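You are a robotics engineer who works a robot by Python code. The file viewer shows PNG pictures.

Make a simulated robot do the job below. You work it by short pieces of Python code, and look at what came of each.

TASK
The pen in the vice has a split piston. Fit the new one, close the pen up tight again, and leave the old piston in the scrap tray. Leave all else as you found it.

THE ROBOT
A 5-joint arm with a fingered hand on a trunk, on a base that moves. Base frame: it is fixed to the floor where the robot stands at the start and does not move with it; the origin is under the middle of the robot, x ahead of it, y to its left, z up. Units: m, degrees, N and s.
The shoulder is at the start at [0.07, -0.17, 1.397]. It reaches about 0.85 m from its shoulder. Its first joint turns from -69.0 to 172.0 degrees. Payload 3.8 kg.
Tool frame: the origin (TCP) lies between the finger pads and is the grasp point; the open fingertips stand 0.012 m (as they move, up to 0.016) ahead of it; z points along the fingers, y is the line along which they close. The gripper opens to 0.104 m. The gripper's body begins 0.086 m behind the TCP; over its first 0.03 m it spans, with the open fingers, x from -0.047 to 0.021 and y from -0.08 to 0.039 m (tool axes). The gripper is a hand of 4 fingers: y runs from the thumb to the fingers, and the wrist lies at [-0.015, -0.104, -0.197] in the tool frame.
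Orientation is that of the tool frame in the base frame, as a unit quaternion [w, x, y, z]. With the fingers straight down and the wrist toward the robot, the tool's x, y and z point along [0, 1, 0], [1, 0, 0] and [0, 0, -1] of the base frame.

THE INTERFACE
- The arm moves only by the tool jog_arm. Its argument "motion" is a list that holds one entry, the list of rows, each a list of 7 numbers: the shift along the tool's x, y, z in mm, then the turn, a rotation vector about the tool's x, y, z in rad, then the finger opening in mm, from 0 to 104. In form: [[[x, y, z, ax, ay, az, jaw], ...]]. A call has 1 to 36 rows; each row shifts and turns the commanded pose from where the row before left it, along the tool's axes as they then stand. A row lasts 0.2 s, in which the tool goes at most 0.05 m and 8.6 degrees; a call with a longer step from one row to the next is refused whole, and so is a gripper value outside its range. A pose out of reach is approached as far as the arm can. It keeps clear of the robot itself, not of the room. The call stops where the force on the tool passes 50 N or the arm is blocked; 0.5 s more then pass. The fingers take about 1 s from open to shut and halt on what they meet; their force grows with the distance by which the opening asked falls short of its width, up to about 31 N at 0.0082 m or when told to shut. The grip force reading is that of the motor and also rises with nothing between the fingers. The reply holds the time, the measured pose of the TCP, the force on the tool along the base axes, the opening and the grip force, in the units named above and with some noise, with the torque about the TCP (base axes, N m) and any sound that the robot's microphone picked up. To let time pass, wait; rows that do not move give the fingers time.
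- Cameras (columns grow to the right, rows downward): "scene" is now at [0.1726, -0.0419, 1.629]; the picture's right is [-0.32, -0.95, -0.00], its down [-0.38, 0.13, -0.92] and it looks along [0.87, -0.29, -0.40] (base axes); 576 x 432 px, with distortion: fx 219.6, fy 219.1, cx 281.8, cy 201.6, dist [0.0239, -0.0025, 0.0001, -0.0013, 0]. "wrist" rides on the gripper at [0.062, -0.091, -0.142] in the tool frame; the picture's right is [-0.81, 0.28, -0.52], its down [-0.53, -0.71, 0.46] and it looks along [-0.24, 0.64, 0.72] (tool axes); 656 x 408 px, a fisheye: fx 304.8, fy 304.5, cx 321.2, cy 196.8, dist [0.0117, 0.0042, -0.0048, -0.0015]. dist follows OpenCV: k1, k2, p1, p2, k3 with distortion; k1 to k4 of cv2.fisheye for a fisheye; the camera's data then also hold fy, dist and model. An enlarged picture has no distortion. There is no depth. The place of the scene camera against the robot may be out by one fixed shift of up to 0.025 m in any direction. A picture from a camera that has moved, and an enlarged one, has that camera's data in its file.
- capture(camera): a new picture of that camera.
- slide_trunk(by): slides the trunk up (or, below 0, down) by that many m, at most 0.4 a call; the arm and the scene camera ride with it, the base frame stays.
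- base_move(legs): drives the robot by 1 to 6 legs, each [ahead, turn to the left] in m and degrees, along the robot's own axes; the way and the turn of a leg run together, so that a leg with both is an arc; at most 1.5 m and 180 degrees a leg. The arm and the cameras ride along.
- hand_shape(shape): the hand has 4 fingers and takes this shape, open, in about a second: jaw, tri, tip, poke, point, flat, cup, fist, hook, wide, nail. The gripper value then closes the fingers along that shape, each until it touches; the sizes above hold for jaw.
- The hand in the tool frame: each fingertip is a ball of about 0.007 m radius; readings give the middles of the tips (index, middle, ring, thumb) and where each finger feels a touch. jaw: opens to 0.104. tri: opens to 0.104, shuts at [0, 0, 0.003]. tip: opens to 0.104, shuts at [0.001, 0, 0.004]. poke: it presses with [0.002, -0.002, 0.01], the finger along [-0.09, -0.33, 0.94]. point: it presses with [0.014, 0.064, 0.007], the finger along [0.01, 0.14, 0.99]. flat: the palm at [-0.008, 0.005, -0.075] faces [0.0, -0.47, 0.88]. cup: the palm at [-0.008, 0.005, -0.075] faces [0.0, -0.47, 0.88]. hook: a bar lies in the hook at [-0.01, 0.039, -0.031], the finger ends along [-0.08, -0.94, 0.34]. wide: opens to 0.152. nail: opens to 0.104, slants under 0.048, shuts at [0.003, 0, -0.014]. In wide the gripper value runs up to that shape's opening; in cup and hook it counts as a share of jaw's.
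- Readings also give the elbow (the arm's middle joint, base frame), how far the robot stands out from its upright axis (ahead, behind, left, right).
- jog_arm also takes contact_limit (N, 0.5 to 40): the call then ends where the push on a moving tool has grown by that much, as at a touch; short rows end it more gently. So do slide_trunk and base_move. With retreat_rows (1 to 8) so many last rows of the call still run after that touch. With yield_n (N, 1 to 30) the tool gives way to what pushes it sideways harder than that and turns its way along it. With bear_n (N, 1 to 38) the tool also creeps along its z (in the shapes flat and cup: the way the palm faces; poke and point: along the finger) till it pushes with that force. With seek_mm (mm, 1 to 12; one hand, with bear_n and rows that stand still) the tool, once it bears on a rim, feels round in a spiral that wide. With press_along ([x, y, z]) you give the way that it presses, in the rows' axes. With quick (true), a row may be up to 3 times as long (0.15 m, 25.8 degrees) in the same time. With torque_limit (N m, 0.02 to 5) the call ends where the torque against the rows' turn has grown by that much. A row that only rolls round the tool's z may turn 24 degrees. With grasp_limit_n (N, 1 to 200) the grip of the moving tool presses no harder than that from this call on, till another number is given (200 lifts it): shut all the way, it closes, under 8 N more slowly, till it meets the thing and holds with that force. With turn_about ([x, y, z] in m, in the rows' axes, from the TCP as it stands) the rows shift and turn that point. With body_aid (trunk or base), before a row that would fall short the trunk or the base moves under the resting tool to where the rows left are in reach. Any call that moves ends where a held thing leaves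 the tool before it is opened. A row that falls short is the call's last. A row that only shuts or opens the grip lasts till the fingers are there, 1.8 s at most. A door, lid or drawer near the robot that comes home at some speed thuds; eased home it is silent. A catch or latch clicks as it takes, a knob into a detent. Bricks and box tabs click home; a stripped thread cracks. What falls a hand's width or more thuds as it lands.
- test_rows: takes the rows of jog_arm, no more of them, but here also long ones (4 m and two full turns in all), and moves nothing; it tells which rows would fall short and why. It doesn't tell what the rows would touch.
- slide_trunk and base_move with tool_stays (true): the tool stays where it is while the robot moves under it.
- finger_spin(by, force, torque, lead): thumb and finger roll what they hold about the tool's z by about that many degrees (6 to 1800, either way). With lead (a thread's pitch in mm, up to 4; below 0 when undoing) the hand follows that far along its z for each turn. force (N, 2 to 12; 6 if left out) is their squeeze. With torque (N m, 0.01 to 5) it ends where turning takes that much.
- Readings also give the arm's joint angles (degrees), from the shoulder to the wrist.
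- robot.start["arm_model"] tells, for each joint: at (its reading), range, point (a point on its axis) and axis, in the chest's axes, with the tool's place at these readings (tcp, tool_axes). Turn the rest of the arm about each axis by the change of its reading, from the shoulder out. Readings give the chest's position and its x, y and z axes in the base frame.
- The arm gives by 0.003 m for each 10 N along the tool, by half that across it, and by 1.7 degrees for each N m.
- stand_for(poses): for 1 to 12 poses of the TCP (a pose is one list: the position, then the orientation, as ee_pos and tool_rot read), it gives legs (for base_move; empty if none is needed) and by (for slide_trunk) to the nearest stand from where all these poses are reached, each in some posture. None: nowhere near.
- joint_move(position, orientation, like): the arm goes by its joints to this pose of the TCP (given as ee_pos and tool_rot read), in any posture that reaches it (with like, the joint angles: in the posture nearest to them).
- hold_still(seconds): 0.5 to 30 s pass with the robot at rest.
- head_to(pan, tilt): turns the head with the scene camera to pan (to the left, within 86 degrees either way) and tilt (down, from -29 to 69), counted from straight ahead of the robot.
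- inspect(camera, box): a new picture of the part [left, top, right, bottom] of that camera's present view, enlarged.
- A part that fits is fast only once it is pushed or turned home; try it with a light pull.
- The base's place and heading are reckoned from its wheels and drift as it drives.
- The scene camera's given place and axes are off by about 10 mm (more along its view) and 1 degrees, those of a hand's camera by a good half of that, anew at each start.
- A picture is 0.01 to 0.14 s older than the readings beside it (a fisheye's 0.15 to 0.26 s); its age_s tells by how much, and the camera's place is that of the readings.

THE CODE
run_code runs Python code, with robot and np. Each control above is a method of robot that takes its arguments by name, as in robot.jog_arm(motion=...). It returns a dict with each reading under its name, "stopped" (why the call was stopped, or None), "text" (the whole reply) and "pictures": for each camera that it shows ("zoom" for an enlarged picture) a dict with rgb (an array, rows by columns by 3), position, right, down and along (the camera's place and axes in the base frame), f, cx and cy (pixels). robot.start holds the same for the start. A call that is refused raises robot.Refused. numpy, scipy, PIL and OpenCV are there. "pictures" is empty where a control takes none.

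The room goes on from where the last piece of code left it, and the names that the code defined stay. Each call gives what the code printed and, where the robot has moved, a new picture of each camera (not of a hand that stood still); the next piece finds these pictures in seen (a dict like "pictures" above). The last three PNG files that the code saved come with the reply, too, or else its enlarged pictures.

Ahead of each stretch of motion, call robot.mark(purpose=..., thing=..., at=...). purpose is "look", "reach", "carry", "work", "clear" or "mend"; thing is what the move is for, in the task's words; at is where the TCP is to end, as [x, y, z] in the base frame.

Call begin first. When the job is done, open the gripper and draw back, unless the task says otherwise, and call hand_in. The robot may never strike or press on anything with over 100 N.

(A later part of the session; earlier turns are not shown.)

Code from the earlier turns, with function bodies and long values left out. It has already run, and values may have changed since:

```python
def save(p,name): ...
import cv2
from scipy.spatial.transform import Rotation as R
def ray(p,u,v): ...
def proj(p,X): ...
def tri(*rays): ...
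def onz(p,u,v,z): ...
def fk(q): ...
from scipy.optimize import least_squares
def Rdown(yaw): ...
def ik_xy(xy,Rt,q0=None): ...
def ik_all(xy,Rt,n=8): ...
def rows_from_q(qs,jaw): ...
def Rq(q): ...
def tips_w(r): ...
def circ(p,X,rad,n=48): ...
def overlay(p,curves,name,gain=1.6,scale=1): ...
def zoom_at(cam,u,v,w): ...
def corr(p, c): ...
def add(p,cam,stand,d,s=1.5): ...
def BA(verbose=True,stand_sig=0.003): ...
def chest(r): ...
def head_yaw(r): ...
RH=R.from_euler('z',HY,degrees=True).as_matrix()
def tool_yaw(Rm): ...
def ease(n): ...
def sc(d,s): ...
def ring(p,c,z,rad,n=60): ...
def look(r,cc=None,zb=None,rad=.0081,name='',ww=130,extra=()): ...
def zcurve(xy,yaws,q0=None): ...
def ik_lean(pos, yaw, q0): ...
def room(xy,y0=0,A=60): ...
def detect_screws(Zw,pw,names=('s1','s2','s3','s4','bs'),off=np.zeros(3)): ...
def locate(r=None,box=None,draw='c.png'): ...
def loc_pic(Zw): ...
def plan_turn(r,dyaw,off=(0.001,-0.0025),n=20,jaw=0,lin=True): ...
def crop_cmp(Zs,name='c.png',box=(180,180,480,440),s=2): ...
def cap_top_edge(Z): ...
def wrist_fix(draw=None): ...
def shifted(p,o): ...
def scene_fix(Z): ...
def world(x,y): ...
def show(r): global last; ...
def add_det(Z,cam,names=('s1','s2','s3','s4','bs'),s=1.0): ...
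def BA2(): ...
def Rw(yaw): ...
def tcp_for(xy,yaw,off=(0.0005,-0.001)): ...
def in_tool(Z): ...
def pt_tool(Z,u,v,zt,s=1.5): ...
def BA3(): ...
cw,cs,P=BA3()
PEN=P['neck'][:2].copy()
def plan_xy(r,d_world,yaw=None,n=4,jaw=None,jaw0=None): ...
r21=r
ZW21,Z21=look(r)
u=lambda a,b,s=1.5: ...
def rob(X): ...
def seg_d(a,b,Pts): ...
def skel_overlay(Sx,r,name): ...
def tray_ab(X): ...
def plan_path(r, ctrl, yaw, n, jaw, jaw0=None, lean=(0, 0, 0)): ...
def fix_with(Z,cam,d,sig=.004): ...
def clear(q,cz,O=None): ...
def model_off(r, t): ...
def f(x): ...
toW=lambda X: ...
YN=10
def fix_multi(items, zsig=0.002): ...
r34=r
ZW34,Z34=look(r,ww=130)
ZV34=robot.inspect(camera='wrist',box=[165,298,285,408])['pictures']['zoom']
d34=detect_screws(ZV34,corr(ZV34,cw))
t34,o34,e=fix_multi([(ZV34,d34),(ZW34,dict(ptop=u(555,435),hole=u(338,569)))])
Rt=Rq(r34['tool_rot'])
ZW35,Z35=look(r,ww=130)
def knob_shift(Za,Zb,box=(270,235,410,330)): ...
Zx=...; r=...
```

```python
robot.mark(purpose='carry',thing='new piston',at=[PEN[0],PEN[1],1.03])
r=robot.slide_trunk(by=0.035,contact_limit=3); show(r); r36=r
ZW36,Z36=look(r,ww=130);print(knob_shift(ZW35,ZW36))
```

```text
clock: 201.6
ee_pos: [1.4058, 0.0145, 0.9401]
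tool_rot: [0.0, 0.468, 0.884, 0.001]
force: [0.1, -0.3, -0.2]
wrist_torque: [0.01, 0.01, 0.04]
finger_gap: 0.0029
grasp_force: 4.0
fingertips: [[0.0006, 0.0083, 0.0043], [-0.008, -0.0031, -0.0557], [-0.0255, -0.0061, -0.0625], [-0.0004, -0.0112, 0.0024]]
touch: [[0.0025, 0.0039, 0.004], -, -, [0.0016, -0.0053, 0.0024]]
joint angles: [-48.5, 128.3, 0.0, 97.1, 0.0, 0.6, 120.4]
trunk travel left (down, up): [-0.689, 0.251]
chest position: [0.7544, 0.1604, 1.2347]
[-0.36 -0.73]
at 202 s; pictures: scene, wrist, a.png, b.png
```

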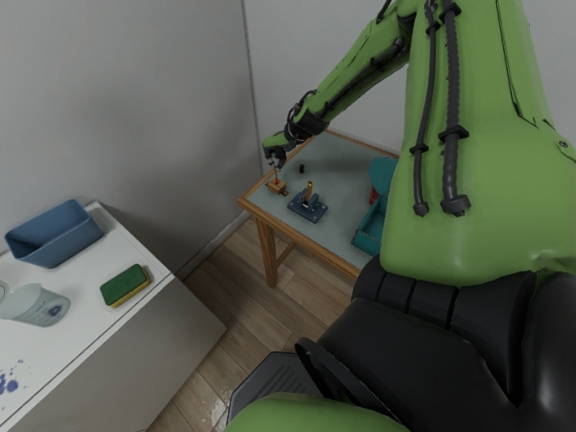

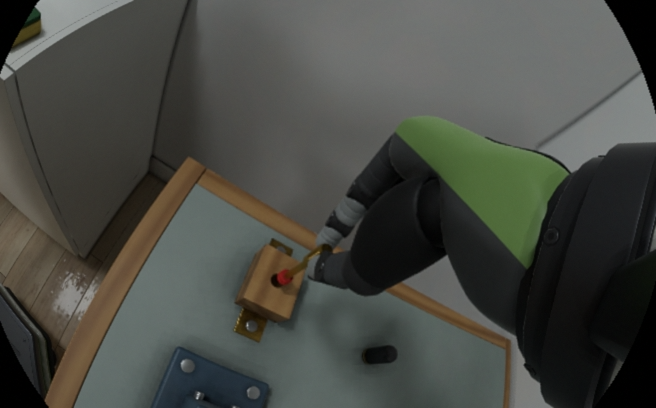

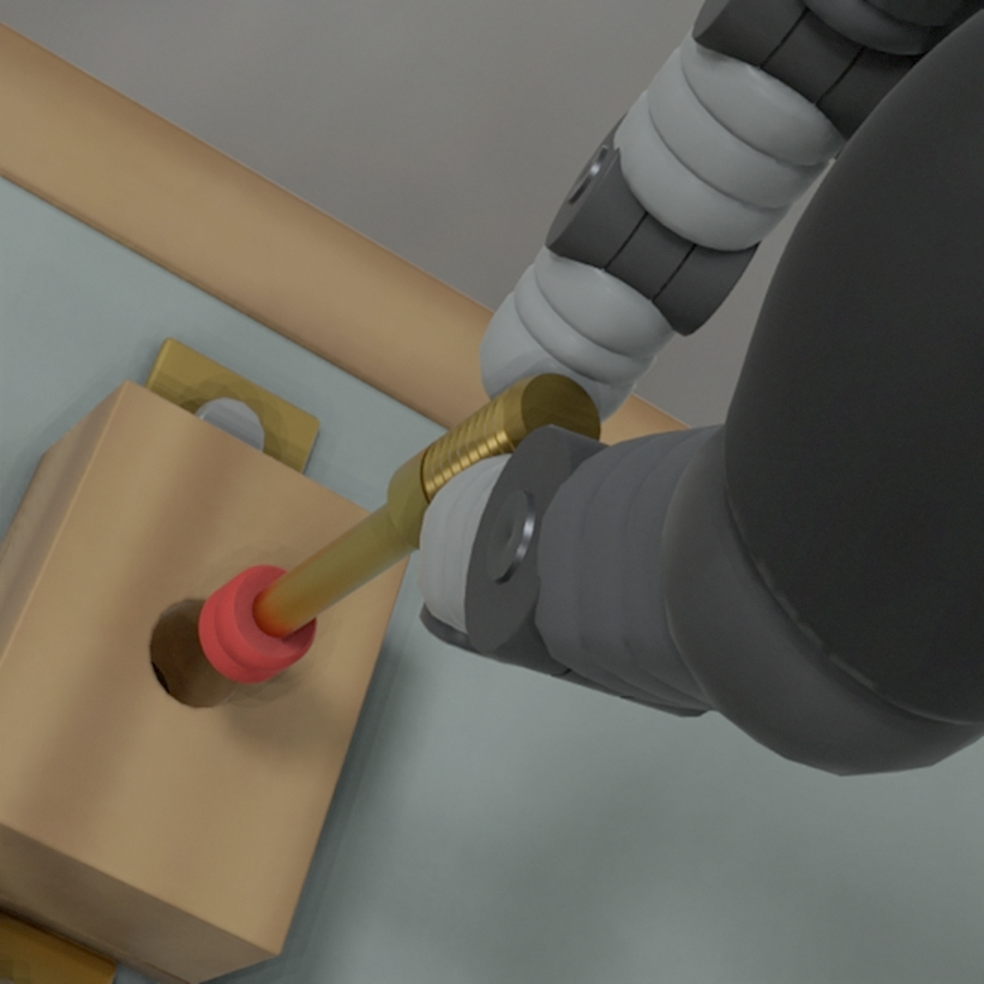

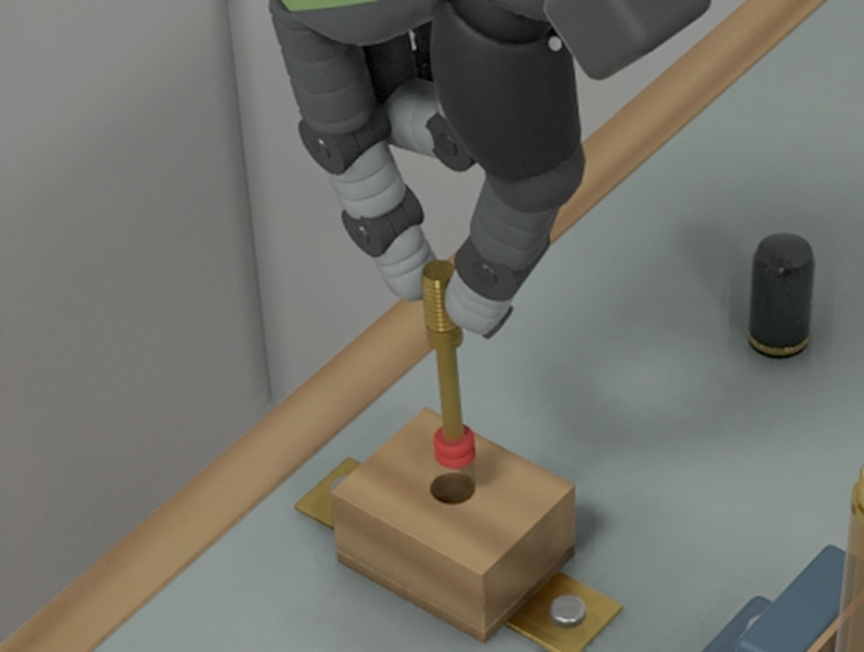

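```python
def red_center(Z):
    a=Z['rgb'].astype(float);m=((a[...,0]>1.9*a[...,1])&(a[...,0]>60)&(a[...,2]>.6*a[...,1])).astype(np.uint8)
    m=cv2.morphologyEx(m,cv2.MORPH_OPEN,np.ones((3,3),np.uint8))
    k,lab,st,cen=cv2.connectedComponentsWithStats(m)
    i=min([j for j in range(1,k) if st[j,4]>150],key=lambda j:np.linalg.norm(cen[j]-np.array(a.shape[1::-1])/2))
    h=cv2.convexHull(np.argwhere(lab==i)[:,::-1].astype(np.int32));M=cv2.moments(h);return np.array([M['m10'],M['m01']])/M['m00']
ZV36=robot.inspect(camera='wrist',box=[165,298,275,408])['pictures']['zoom'];d=detect_screws(ZV36,corr(ZV36,cw))
t36,o36,e=fix_multi([(ZV36,d)]);_,os_,dd=scene_fix(zoom_at('scene',296,192,70))
pw=shifted(corr(ZW36,cw),o36);ps=shifted(corr(Z36,cs),os_);Rt=Rq(r36['tool_rot'])
X,e=tri(ray(pw,*red_center(ZW36)),ray(ps,*red_center(Z36)));HEADT=Rt.T@(X-t36);print('head',X,HEADT,e)
X,e=tri(ray(pw,*u(560,416)),ray(ps,*u(438,271)));TOPT=Rt.T@(X-t36);print('top',X,TOPT,e)
tgt=tcp_for(PEN,YN,HEADT[:2]);print(tgt)
r=robot.slide_trunk(by=0.205); print(r['ee_pos'],r['stopped'],r['grasp_force'],r.get('touch'))
if r['stopped'] is None:
    rows,qs,dz=plan_xy(r,tgt-t36[:2],yaw=YN,n=9,jaw=0,jaw0=0);print(dz,r['ee_pos'][2]+dz)
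    assert r['ee_pos'][2]+dz>1.027
    r=robot.jog_arm(motion=[rows],grasp_limit_n=4); show(r); r37=r
    ZW37,Z37=look(r,ww=150)
```

```text
head [1.4038 0.0139 0.8831] [-0.0001 -0.0008  0.0566] [8.83734762584638e-05, 8.83734762584092e-05]
top [1.4061 0.0152 0.941 ] [-0.0003  0.0019 -0.0014] [0.00012568215257469805, 0.00012568215257459674]
[ 1.2919 -0.0536]
[1.4055, 0.0135, 1.1441] None 4.8 [[0.0024, 0.0042, 0.0042], None, None, [0.0022, -0.0053, 0.0035]]
-0.11128650003758828 1.0328134999624117
clock: 206.8
ee_pos: [1.2933, -0.0536, 1.0329]
tool_rot: [0.002, 0.467, 0.884, -0.004]
force: [-0.1, -0.3, -0.3]
wrist_torque: [0.02, 0.0, -0.01]
finger_gap: 0.0022
grasp_force: 3.9
fingertips: [[0.0013, 0.0087, 0.0053], [-0.008, -0.0031, -0.0557], [-0.0245, -0.0046, -0.0633], [0.0004, -0.0099, 0.0036]]
touch: [[0.0023, 0.0039, 0.0036], -, -, [0.0011, -0.0049, 0.0043]]
joint angles: [-52.4, 101.5, 0.0, 107.2, 0.0, -11.3, 93.1]
trunk travel left (down, up): [-0.894, 0.046]
chest position: [0.7552, 0.1603, 1.4425]
at 207 s; pictures: scene, wrist, a.png, b.png
```

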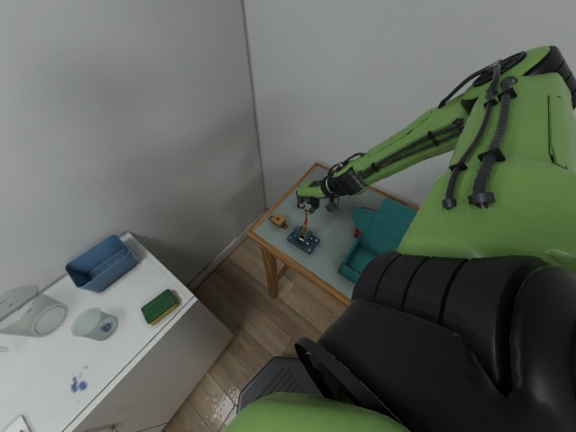

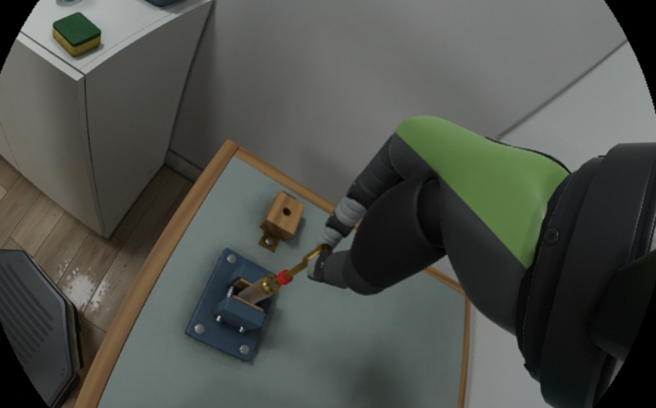

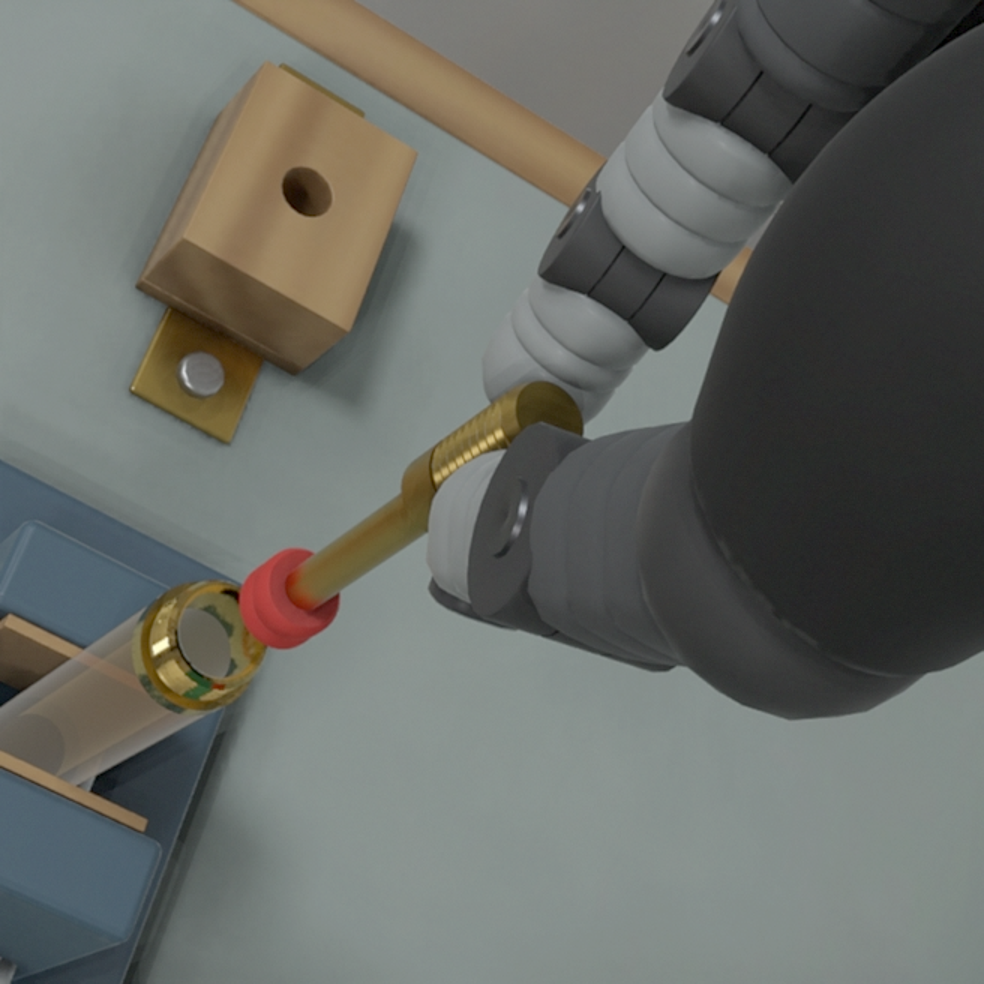

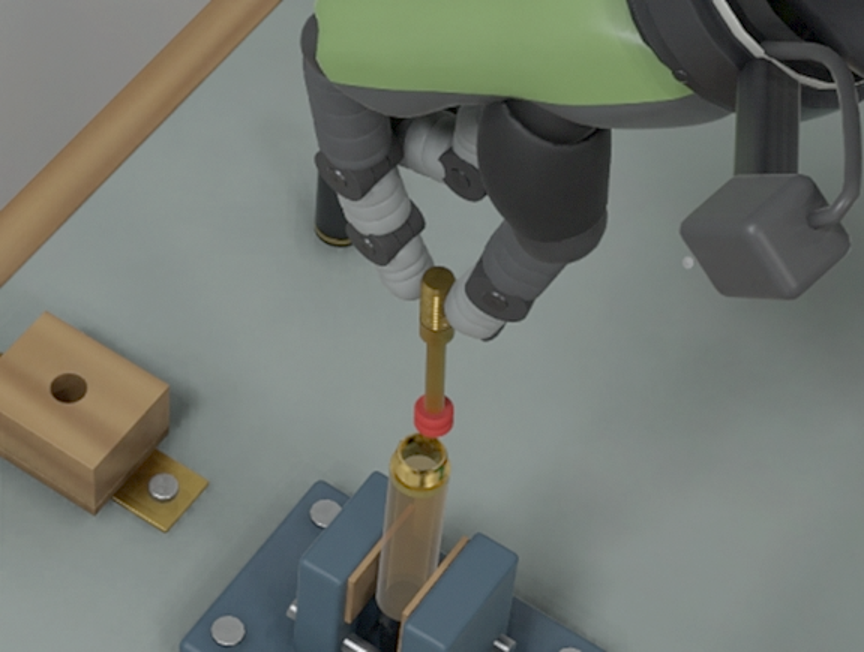

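```python
def measure_head(r,top=None):
    t,o=wrist_fix()
    Sx=robot.capture(camera='scene')['pictures']['scene']
    Zs=zoom_at('scene',*proj(corr(Sx,cs),np.r_[PEN,0.935])[0],48);ps,os_,dd=scene_fix(Zs)
    W=robot.capture(camera='wrist')['pictures']['wrist']
    Zw=zoom_at('wrist',*proj(shifted(corr(W,cw),o),np.r_[PEN,0.975])[0],80);pw=shifted(corr(Zw,cw),o)
    X,e=tri(ray(pw,*red_center(Zw)),ray(ps,*red_center(Zs)))
    overlay(Zw,[ring(pw,PEN,P['neck'][2],.0062),ring(pw,X,X[2]+.0035,.0049),ring(pw,X,X[2]-.0035,.0049)],'a.png',scale=1.5)
    overlay(Zs,[ring(ps,PEN,P['neck'][2],.0062),ring(ps,X,X[2]+.0035,.0049),ring(ps,X,X[2]-.0035,.0049)],'b.png',scale=2)
    Rt=Rq(r['tool_rot'])
    print('tcp',t,'head',X,'e',np.round(e,5),'head-pen mm',(X[:2]-PEN)*1000,'head in tool',Rt.T@(X-t))
    return t,X,pw,ps,Zw,Zs
t37,H37,pw37,ps37,Zw37,Zs37=measure_head(r37)
pw=shifted(corr(ZW37,cw),pw37['position']-corr(Zw37,cw)['position']);ps=shifted(corr(Z37,cs),ps37['position']-corr(Zs37,cs)['position'])
X,e=tri(ray(pw,*u(550,416)),ray(ps,*u(438,279)));print('top',X,Rq(r37['tool_rot']).T@(X-t37),e,'tilt',np.degrees((X-H37)[:2]/(X-H37)[2]))
X,e=tri(ray(pw,*u(219,631)),ray(ps,*u(422,453)));print('neck',X,e)
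```

```text
tcp [ 1.293  -0.053   1.0343] head [ 1.2888 -0.0542  0.9818] e [0.001 0.001] head-pen mm [-2.4067 -0.0612] head in tool [ 0.0018 -0.0038  0.0525]
top [ 1.2894 -0.0517  1.0416] [ 0.0031 -0.0023 -0.0074] [0.0006742407348254943, 0.000674240734825483] tilt [0.5423 2.391 ]
neck [ 1.2898 -0.0531  0.9628] [0.00025999430673270807, 0.0002599943067328729]
at 207 s; pictures: a.png, b.png
```

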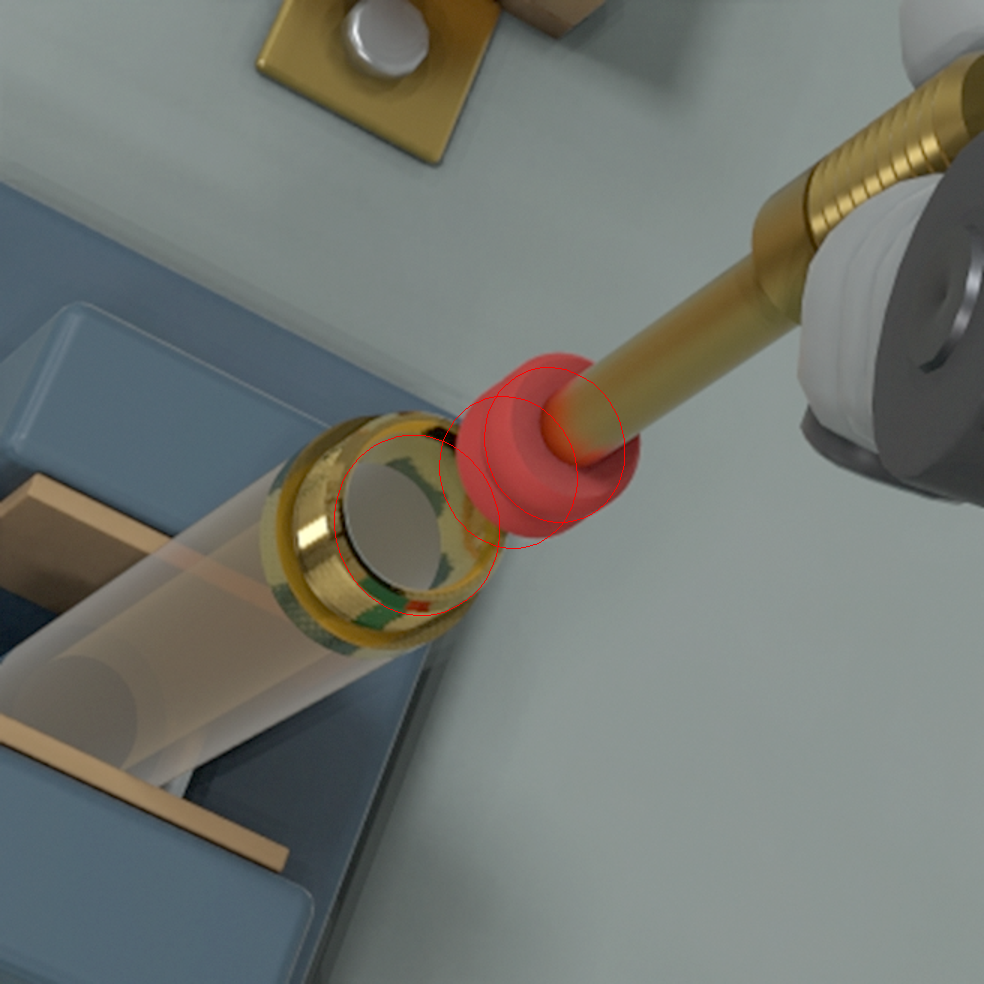

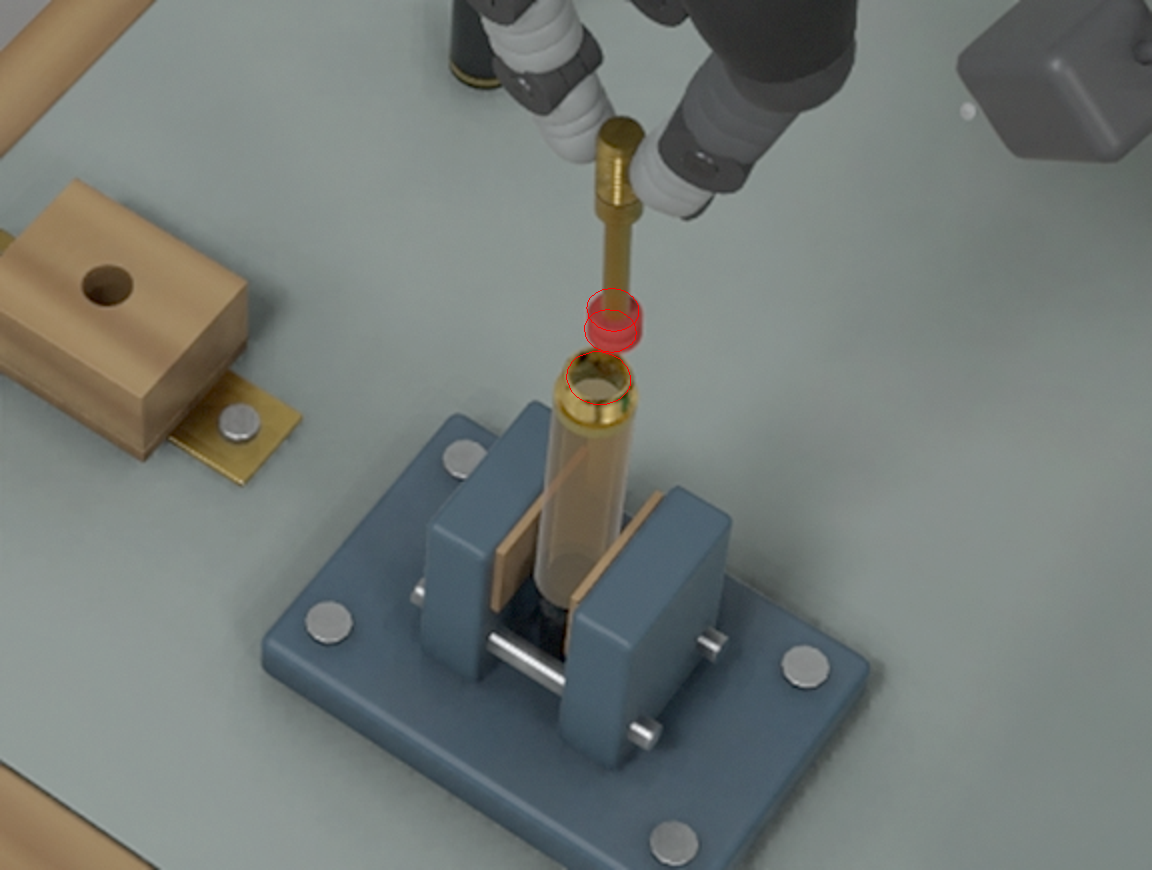

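```python
def wrist_pnp(extra=()):
    # full pose of the wrist camera from the screws and extra (picture, {feature: pixel}) items; returns a 6-vector for corr
    W=robot.capture(camera='wrist')['pictures']['wrist']
    uv=proj(corr(W,cw),np.array([P[k] for k in('s1','s2','s3','s4','bs')]))
    lo_,hi_=uv.min(0)-14,uv.max(0)+14;w=max(hi_-lo_);m=(lo_+hi_)/2;m[1]=min(m[1],408-w/2)
    Zw=zoom_at('wrist',*m,w);items=[(Zw,detect_screws(Zw,corr(Zw,cw)))]+list(extra)
    def f(x): return np.concatenate([(proj(corr(Z,cw+x),P[k])[0]-v)*1300/Z['f']/.7 for Z,d in items for k,v in d.items()]+[x[:3]/.0015,x[3:]/.004])
    s=least_squares(f,np.zeros(6),x_scale=.001);return cw+s.x,np.round(s.fun,1)
def anchor(p,uv,X):
    o,d=ray(p,*uv);return shifted(p,(X-o)-d*((X-o)@d))
c37,e=wrist_pnp([(Zw37,dict(neck=u(422,508)))]);print((c37-cw)*1000,e)
NECK=np.r_[PEN,P['neck'][2]]
pw=anchor(corr(Zw37,c37),u(422,508),NECK);ps=anchor(ps37,u(599,374,2),NECK)
X,e=tri(ray(pw,*red_center(Zw37)),ray(ps,*red_center(Zs37)));print(X,(X[:2]-PEN)*1000,e)
for z in (0.9755,0.9765,0.9775): print(z,(onz(pw,*red_center(Zw37),z)[:2]-PEN)*1000,(onz(ps,*red_center(Zs37),z)[:2]-PEN)*1000)
A=np.stack([pw['right'],pw['down'],pw['along']],1);cT=in_tool(Zw37);AT=np.stack([cT['right'],cT['down'],cT['along']],1)
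Rt=A@AT.T;tcp=pw['position']-Rt@cT['position'];print('tcp',tcp,'z axis',Rt[:,2],'head in tool',Rt.T@(X-tcp))
overlay(Zw37,[ring(pw,PEN,P['neck'][2],.0062),ring(pw,PEN,P['neck'][2]-.0065,.0078),ring(pw,X,X[2]+.0035,.0049),ring(pw,X,X[2]-.0035,.0049)],'a.png',scale=1.5)
H37=X
```

```text
[-0.2294 -0.626  -1.2127  3.9608  6.6425  9.4699] [ 0.9 -1.2  0.1 -0.2 -0.5  0.6 -0.   0.1 -0.3  0.4 -0.2 -0.4 -0.8  1.
  1.7  2.4]
[ 1.2903 -0.0552  0.9777] [-0.916 -0.99 ] [0.0008174117693600817, 0.0008174117693601063]
0.9755 [ 1.2611 -0.8622] [-0.4757 -1.7115]
0.9765 [ 0.6975 -0.8585] [-1.1011 -1.3918]
0.9775 [ 0.134  -0.8548] [-1.7265 -1.0722]
tcp [ 1.2919 -0.0544  1.034 ] z axis [ 0.004  -0.0006 -1.    ] head in tool [ 0.0004 -0.0019  0.0562]
at 207 s; pictures: a.png
```

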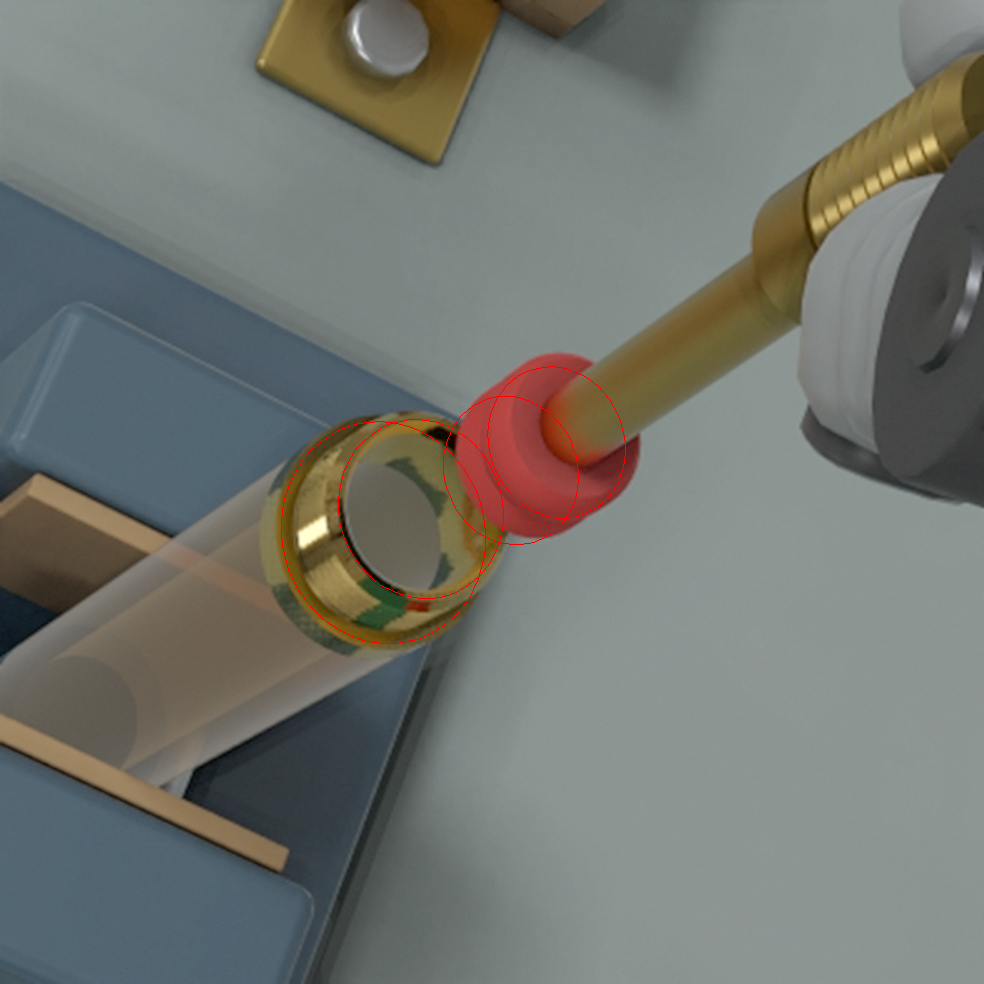

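```python
r=robot.hold_still(seconds=0.6);show(r);r37=r
t37,H37,pw37,ps37,Zw37,Zs37=measure_head(r37)
```

```text
clock: 207.4
ee_pos: [1.2937, -0.0536, 1.0331]
tool_rot: [0.001, 0.466, 0.885, -0.003]
force: [0.0, 0.1, -0.5]
mean force: [-0.15, 0.35, -0.35]
wrist_torque: [-0.03, -0.02, -0.03]
finger_gap: 0.0022
grasp_force: 4.5
fingertips: [[0.0013, 0.0087, 0.0053], [-0.008, -0.0031, -0.0557], [-0.0245, -0.0046, -0.0633], [0.0004, -0.0099, 0.0036]]
touch: [[0.0018, 0.0042, 0.0045], -, -, [-0.0001, -0.0061, 0.004]]
joint angles: [-52.4, 101.6, 0.0, 107.2, 0.0, -11.2, 93.2]
trunk travel left (down, up): [-0.894, 0.046]
chest position: [0.7552, 0.1603, 1.4425]
tcp [ 1.2921 -0.0546  1.0338] head [ 1.2917 -0.0557  0.9767] e [0.0001 0.0001] head-pen mm [ 0.4839 -1.5564] head in tool [-0.0004 -0.0007  0.0571]
at 207 s; pictures: scene, wrist, a.png, b.png
```

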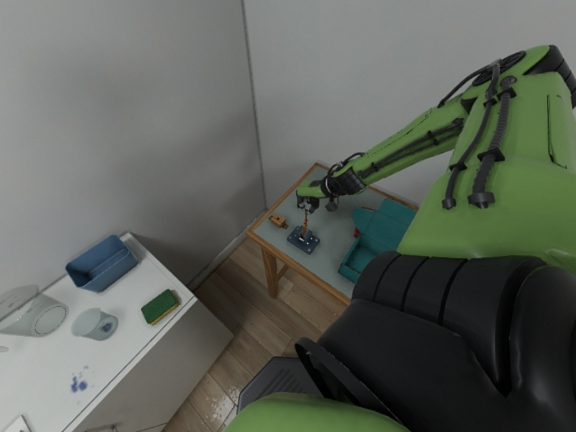

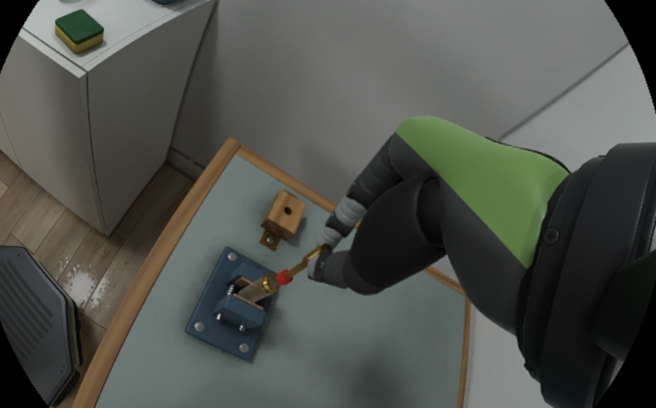

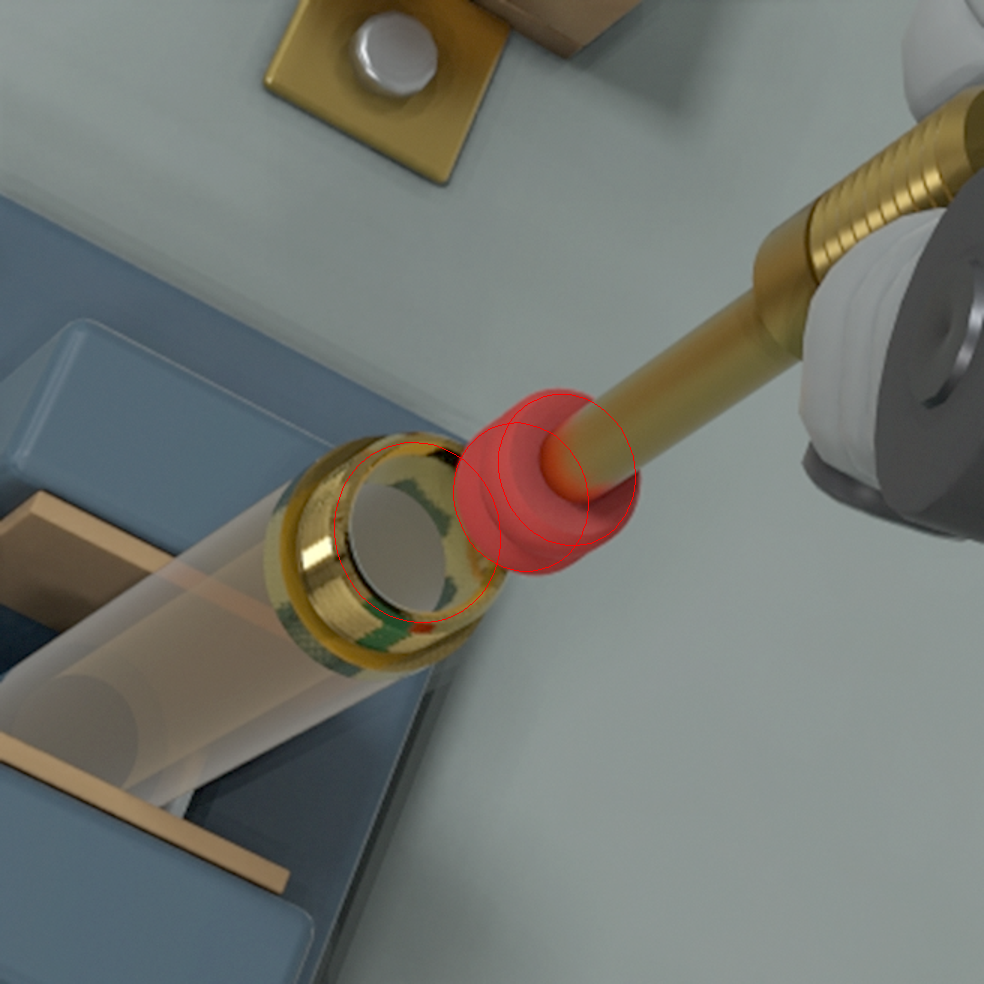

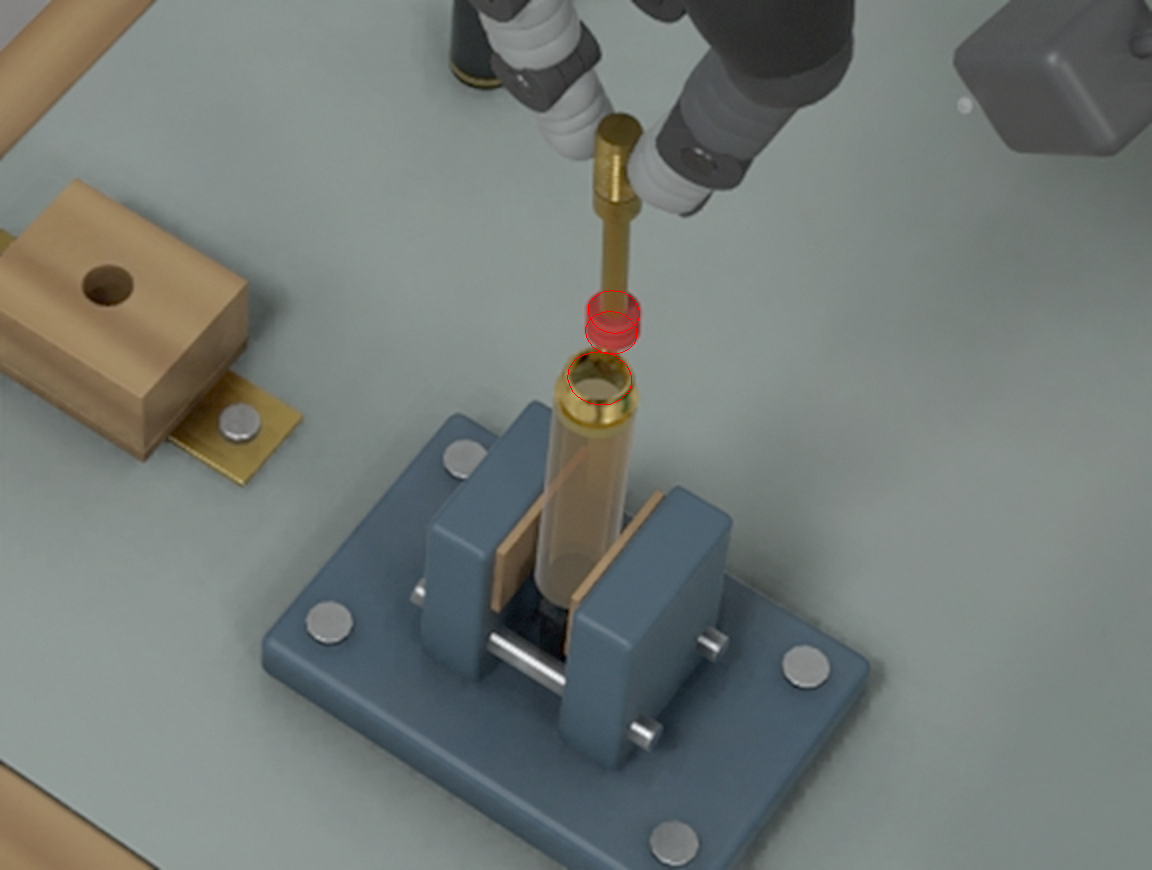

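```python
Xn,e=tri(ray(pw37,*u(427,526)),ray(ps37,*u(600,375,2)));print('neck',Xn,e,(H37-Xn)*1000)
ax=HEADT-TOPT;ax/=np.linalg.norm(ax)
def lean_for(axis_tool,yaw):
    a=Rdown(yaw)@axis_tool;v=np.cross(a,[0,0,-1]);return v/np.linalg.norm(v)*np.arcsin(np.linalg.norm(v))
leanP=lean_for(ax,YN);print(np.degrees(leanP))
HT=np.array([-0.0003,-0.0007,0.057])
def aim(r,pt_tool,d_world,yaw,lean,n,jaw):
    # shift the point pt_tool (rides with the tool) by d_world in x,y while taking this yaw and lean
    p0,R0,_=fk(r['joint angles']);Rt=R.from_rotvec(lean).as_matrix()@Rdown(yaw)
    goal=(p0+R0@pt_tool+RH.T@np.r_[d_world[:2],0]-Rt@pt_tool)[:2]
    rows,qs=plan_path(r,[goal],yaw,n,jaw,lean=lean);p1,R1,_=fk(qs[-1])
    return rows,(p1+R1@pt_tool-p0-R0@pt_tool)[2]
rows,dz=aim(r37,HT,(Xn-H37),YN,leanP,3,0);print(np.array(rows),dz)
assert dz>-0.008
r=robot.jog_arm(motion=[rows+[[0,0,0,0,0,0,0]]*2]);show(r);r38=r
t38,H38,pw38,ps38,Zw38,Zs38=measure_head(r38)
```

```text
neck [ 1.2914 -0.0541  0.9601] [7.01773229471718e-05, 7.017732294706391e-05] [ 0.3873 -1.5698 16.5951]
[ 0.2797 -2.7083  0.    ]
[[ 0.3575 -0.604   0.1054 -0.0132  0.0006  0.0014  0.    ]
 [ 0.6643 -1.1285  0.5414 -0.0245  0.0012  0.0025  0.    ]
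 [ 0.3566 -0.6224  0.4785 -0.0132  0.0007  0.0014  0.    ]] -0.0011357202714868883
clock: 208.4
ee_pos: [1.2923, -0.0546, 1.0321]
tool_rot: [0.01, 0.469, 0.883, 0.021]
force: [-0.7, -0.3, -0.3]
mean force: [0.42, 0.03, -0.31]
wrist_torque: [0.0, 0.01, 0.0]
finger_gap: 0.0022
grasp_force: 3.9
fingertips: [[0.0013, 0.0087, 0.0053], [-0.008, -0.0031, -0.0557], [-0.0245, -0.0046, -0.0633], [0.0004, -0.0099, 0.0036]]
touch: [[0.0021, 0.0044, 0.0046], -, -, [0.0015, -0.0057, 0.0038]]
joint angles: [-50.1, 96.5, 0.0, 107.7, 0.0, -11.3, 88.9]
trunk travel left (down, up): [-0.894, 0.046]
chest position: [0.7553, 0.1603, 1.4425]
tcp [ 1.2894 -0.0547  1.0326] head [ 1.2911 -0.0537  0.9754] e [0.0001 0.0001] head-pen mm [-0.1067  0.4303] head in tool [-0.0003 -0.0007  0.0572]
at 208 s; pictures: scene, wrist, a.png, b.png
```

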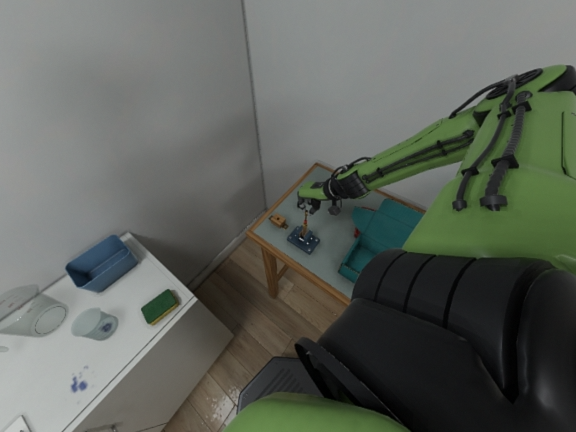

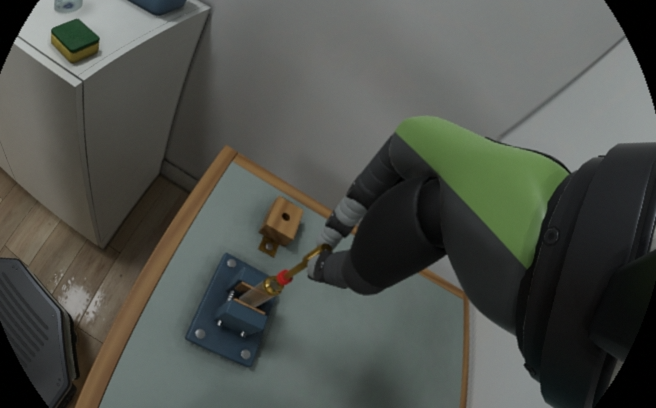

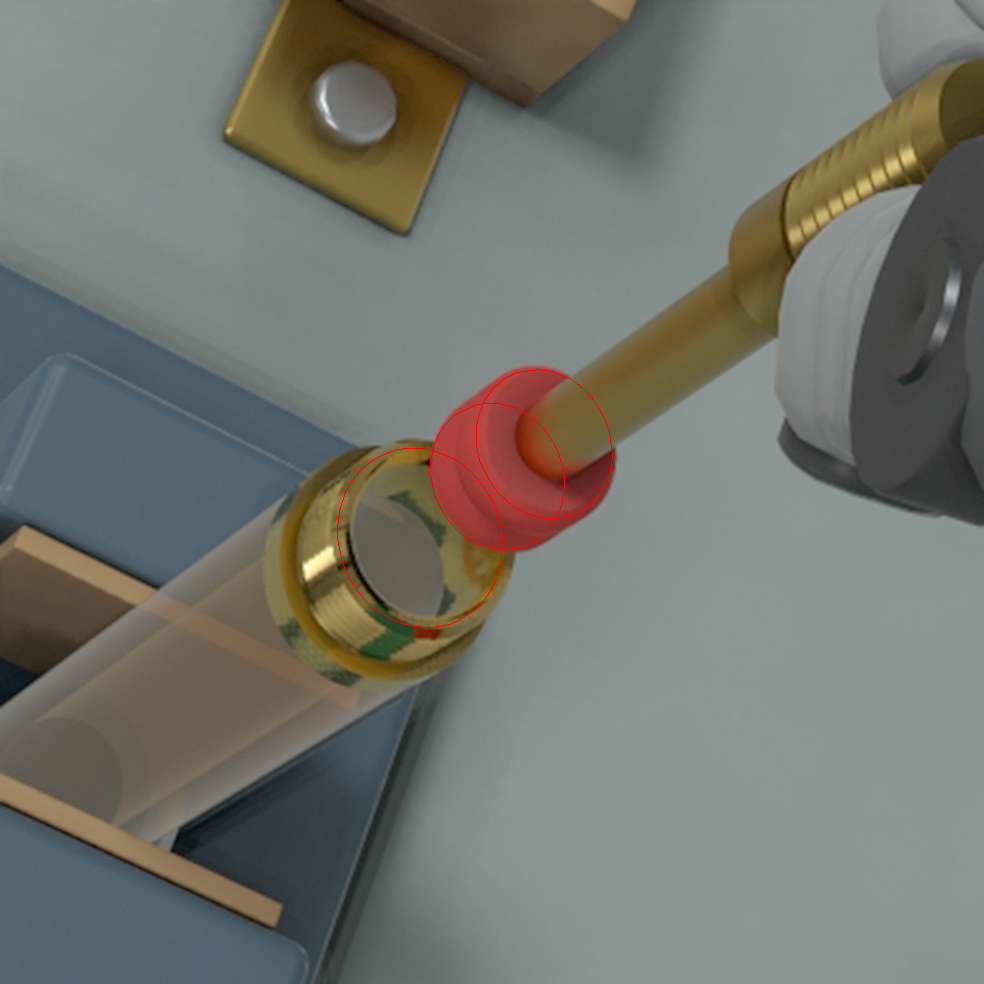

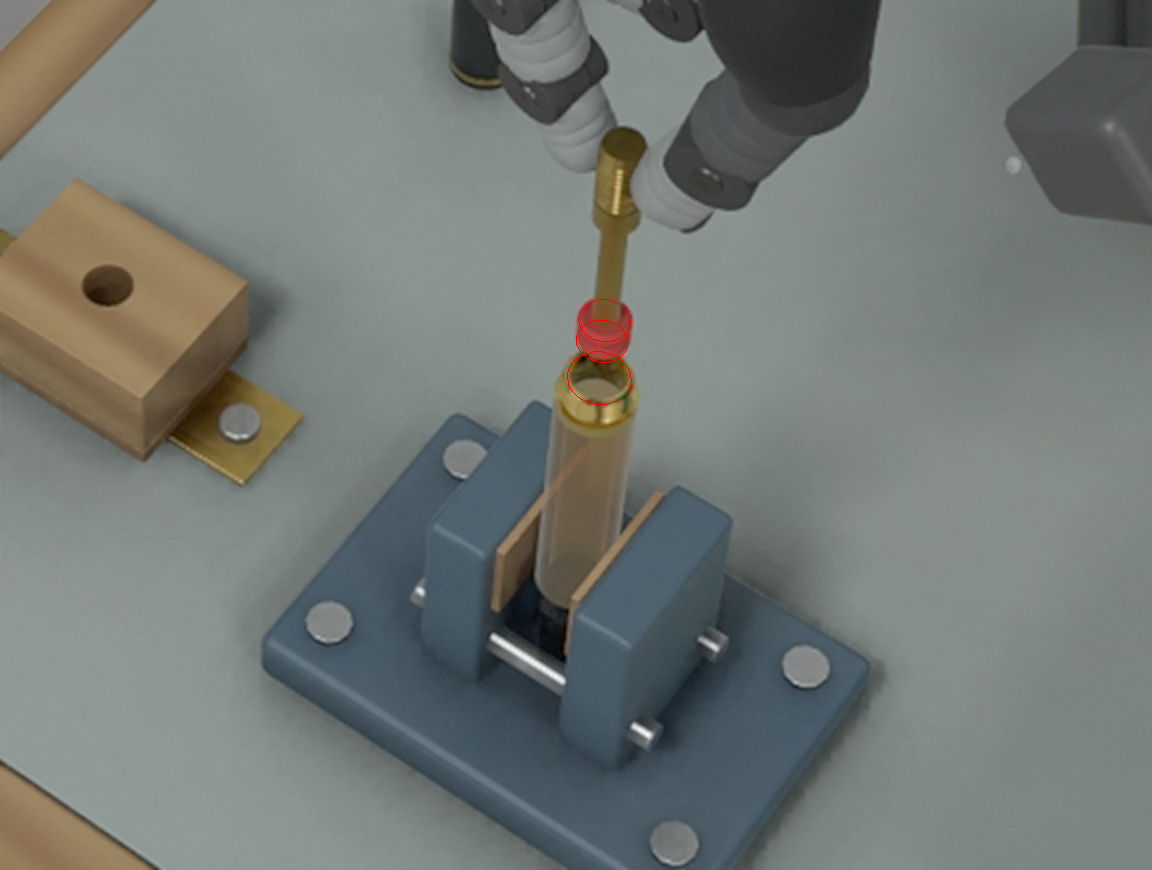

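```python
robot.mark(purpose='work',thing='new piston into the pen',at=[PEN[0],PEN[1],0.978])
r=robot.slide_trunk(by=-0.024,contact_limit=1.5);show(r);r39=r
ZW39,Z39=look(r,ww=130)
```

```text
clock: 210.1
ee_pos: [1.2917, -0.0556, 1.0192]
tool_rot: [0.01, 0.469, 0.883, 0.021]
force: [-0.6, 0.1, -0.1]
wrist_torque: [0.01, 0.0, -0.04]
finger_gap: 0.0022
grasp_force: 4.3
fingertips: [[0.0013, 0.0087, 0.0053], [-0.008, -0.0031, -0.0557], [-0.0245, -0.0046, -0.0633], [0.0004, -0.0099, 0.0036]]
touch: [[0.0025, 0.0044, 0.0049], -, -, [0.001, -0.0039, 0.0043]]
joint angles: [-50.1, 96.6, 0.0, 107.7, 0.0, -11.3, 89.0]
trunk travel left (down, up): [-0.88, 0.06]
chest position: [0.7559, 0.1602, 1.4277]
stopped: the force on the tool changed by as much as was asked; the commanded pose is now the measured one
at 210 s; pictures: scene, wrist, a.png, b.png
```

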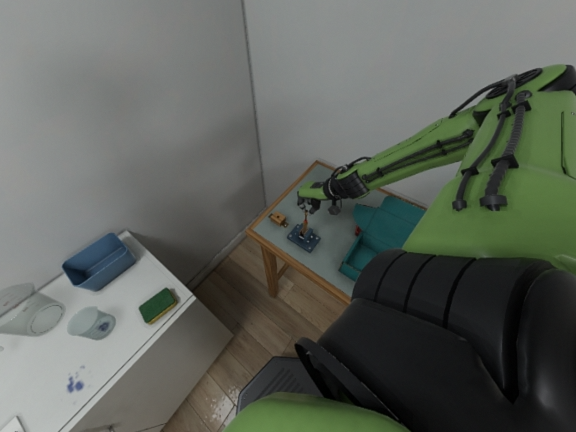

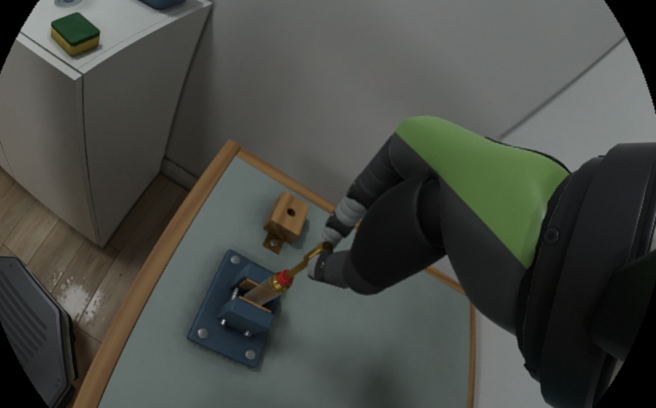

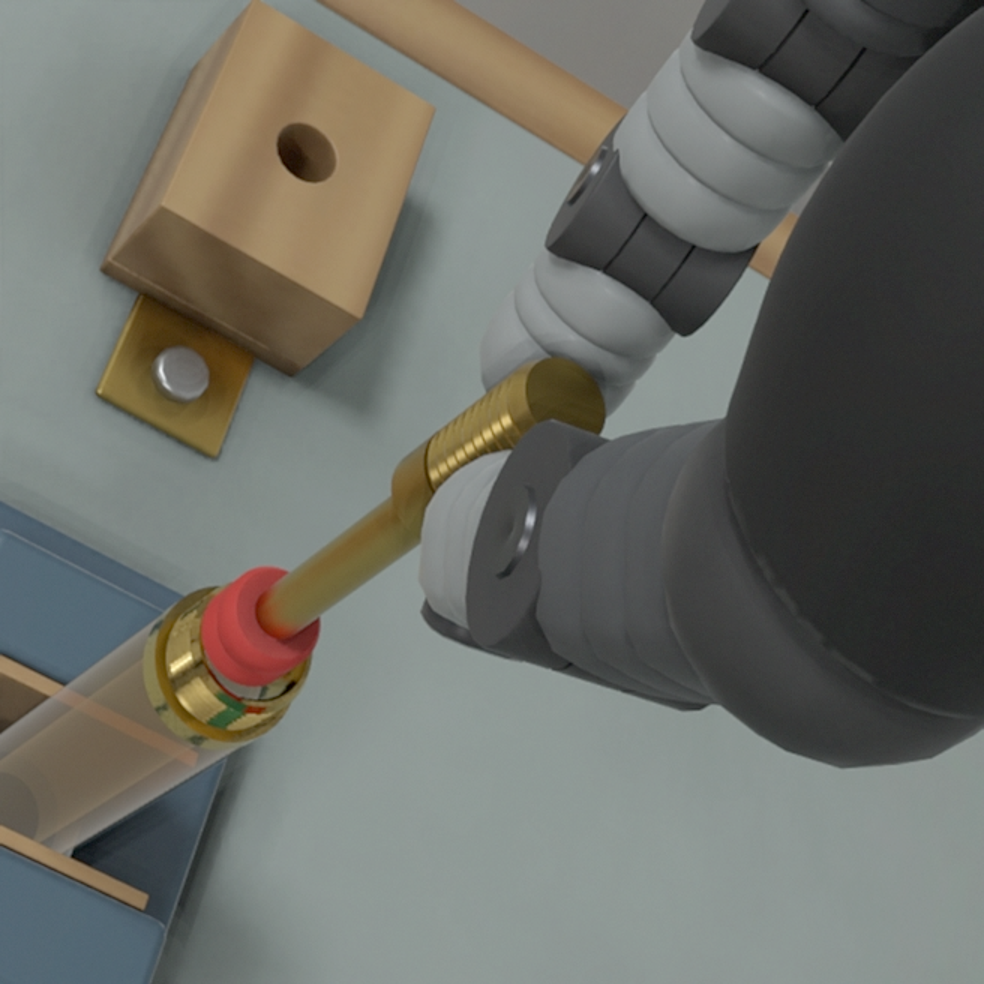

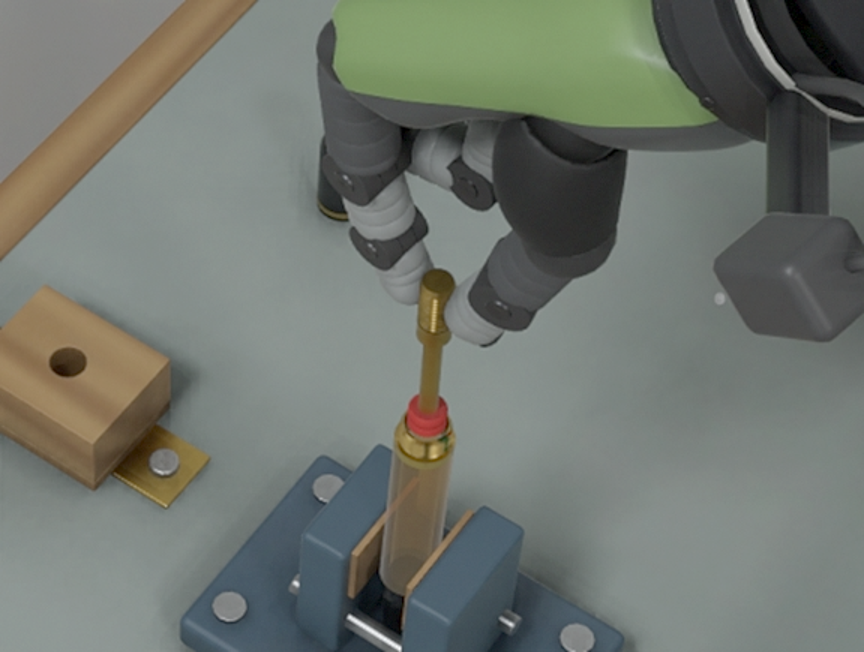

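```python
r=robot.hold_still(seconds=0.5);show(r);r39=r
t39,H39,pw39,ps39,Zw39,Zs39=measure_head(r39)
Zx=zoom_at('wrist',283,281,50);overlay(Zx,[],'c.png',scale=1.5)
```

```text
clock: 210.6
ee_pos: [1.2916, -0.0556, 1.0192]
tool_rot: [0.01, 0.469, 0.883, 0.021]
force: [-0.6, -0.1, -0.7]
mean force: [-0.34, 0.31, -0.36]
wrist_torque: [0.02, -0.02, 0.03]
finger_gap: 0.0022
grasp_force: 4.5
fingertips: [[0.0013, 0.0087, 0.0053], [-0.008, -0.0031, -0.0557], [-0.0245, -0.0046, -0.0633], [0.0004, -0.0099, 0.0036]]
touch: [[0.002, 0.0046, 0.0037], -, -, [0.0006, -0.004, 0.0038]]
joint angles: [-50.1, 96.6, 0.0, 107.7, 0.0, -11.3, 89.0]
trunk travel left (down, up): [-0.88, 0.06]
chest position: [0.7557, 0.1602, 1.4276]
tcp [ 1.2895 -0.0541  1.0189] head [ 1.2903 -0.0536  0.964 ] e [0.0001 0.0001] head-pen mm [-0.9146  0.6023] head in tool [-0.0001 -0.0015  0.0549]
at 211 s; pictures: scene, wrist, a.png, b.png, c.png
```

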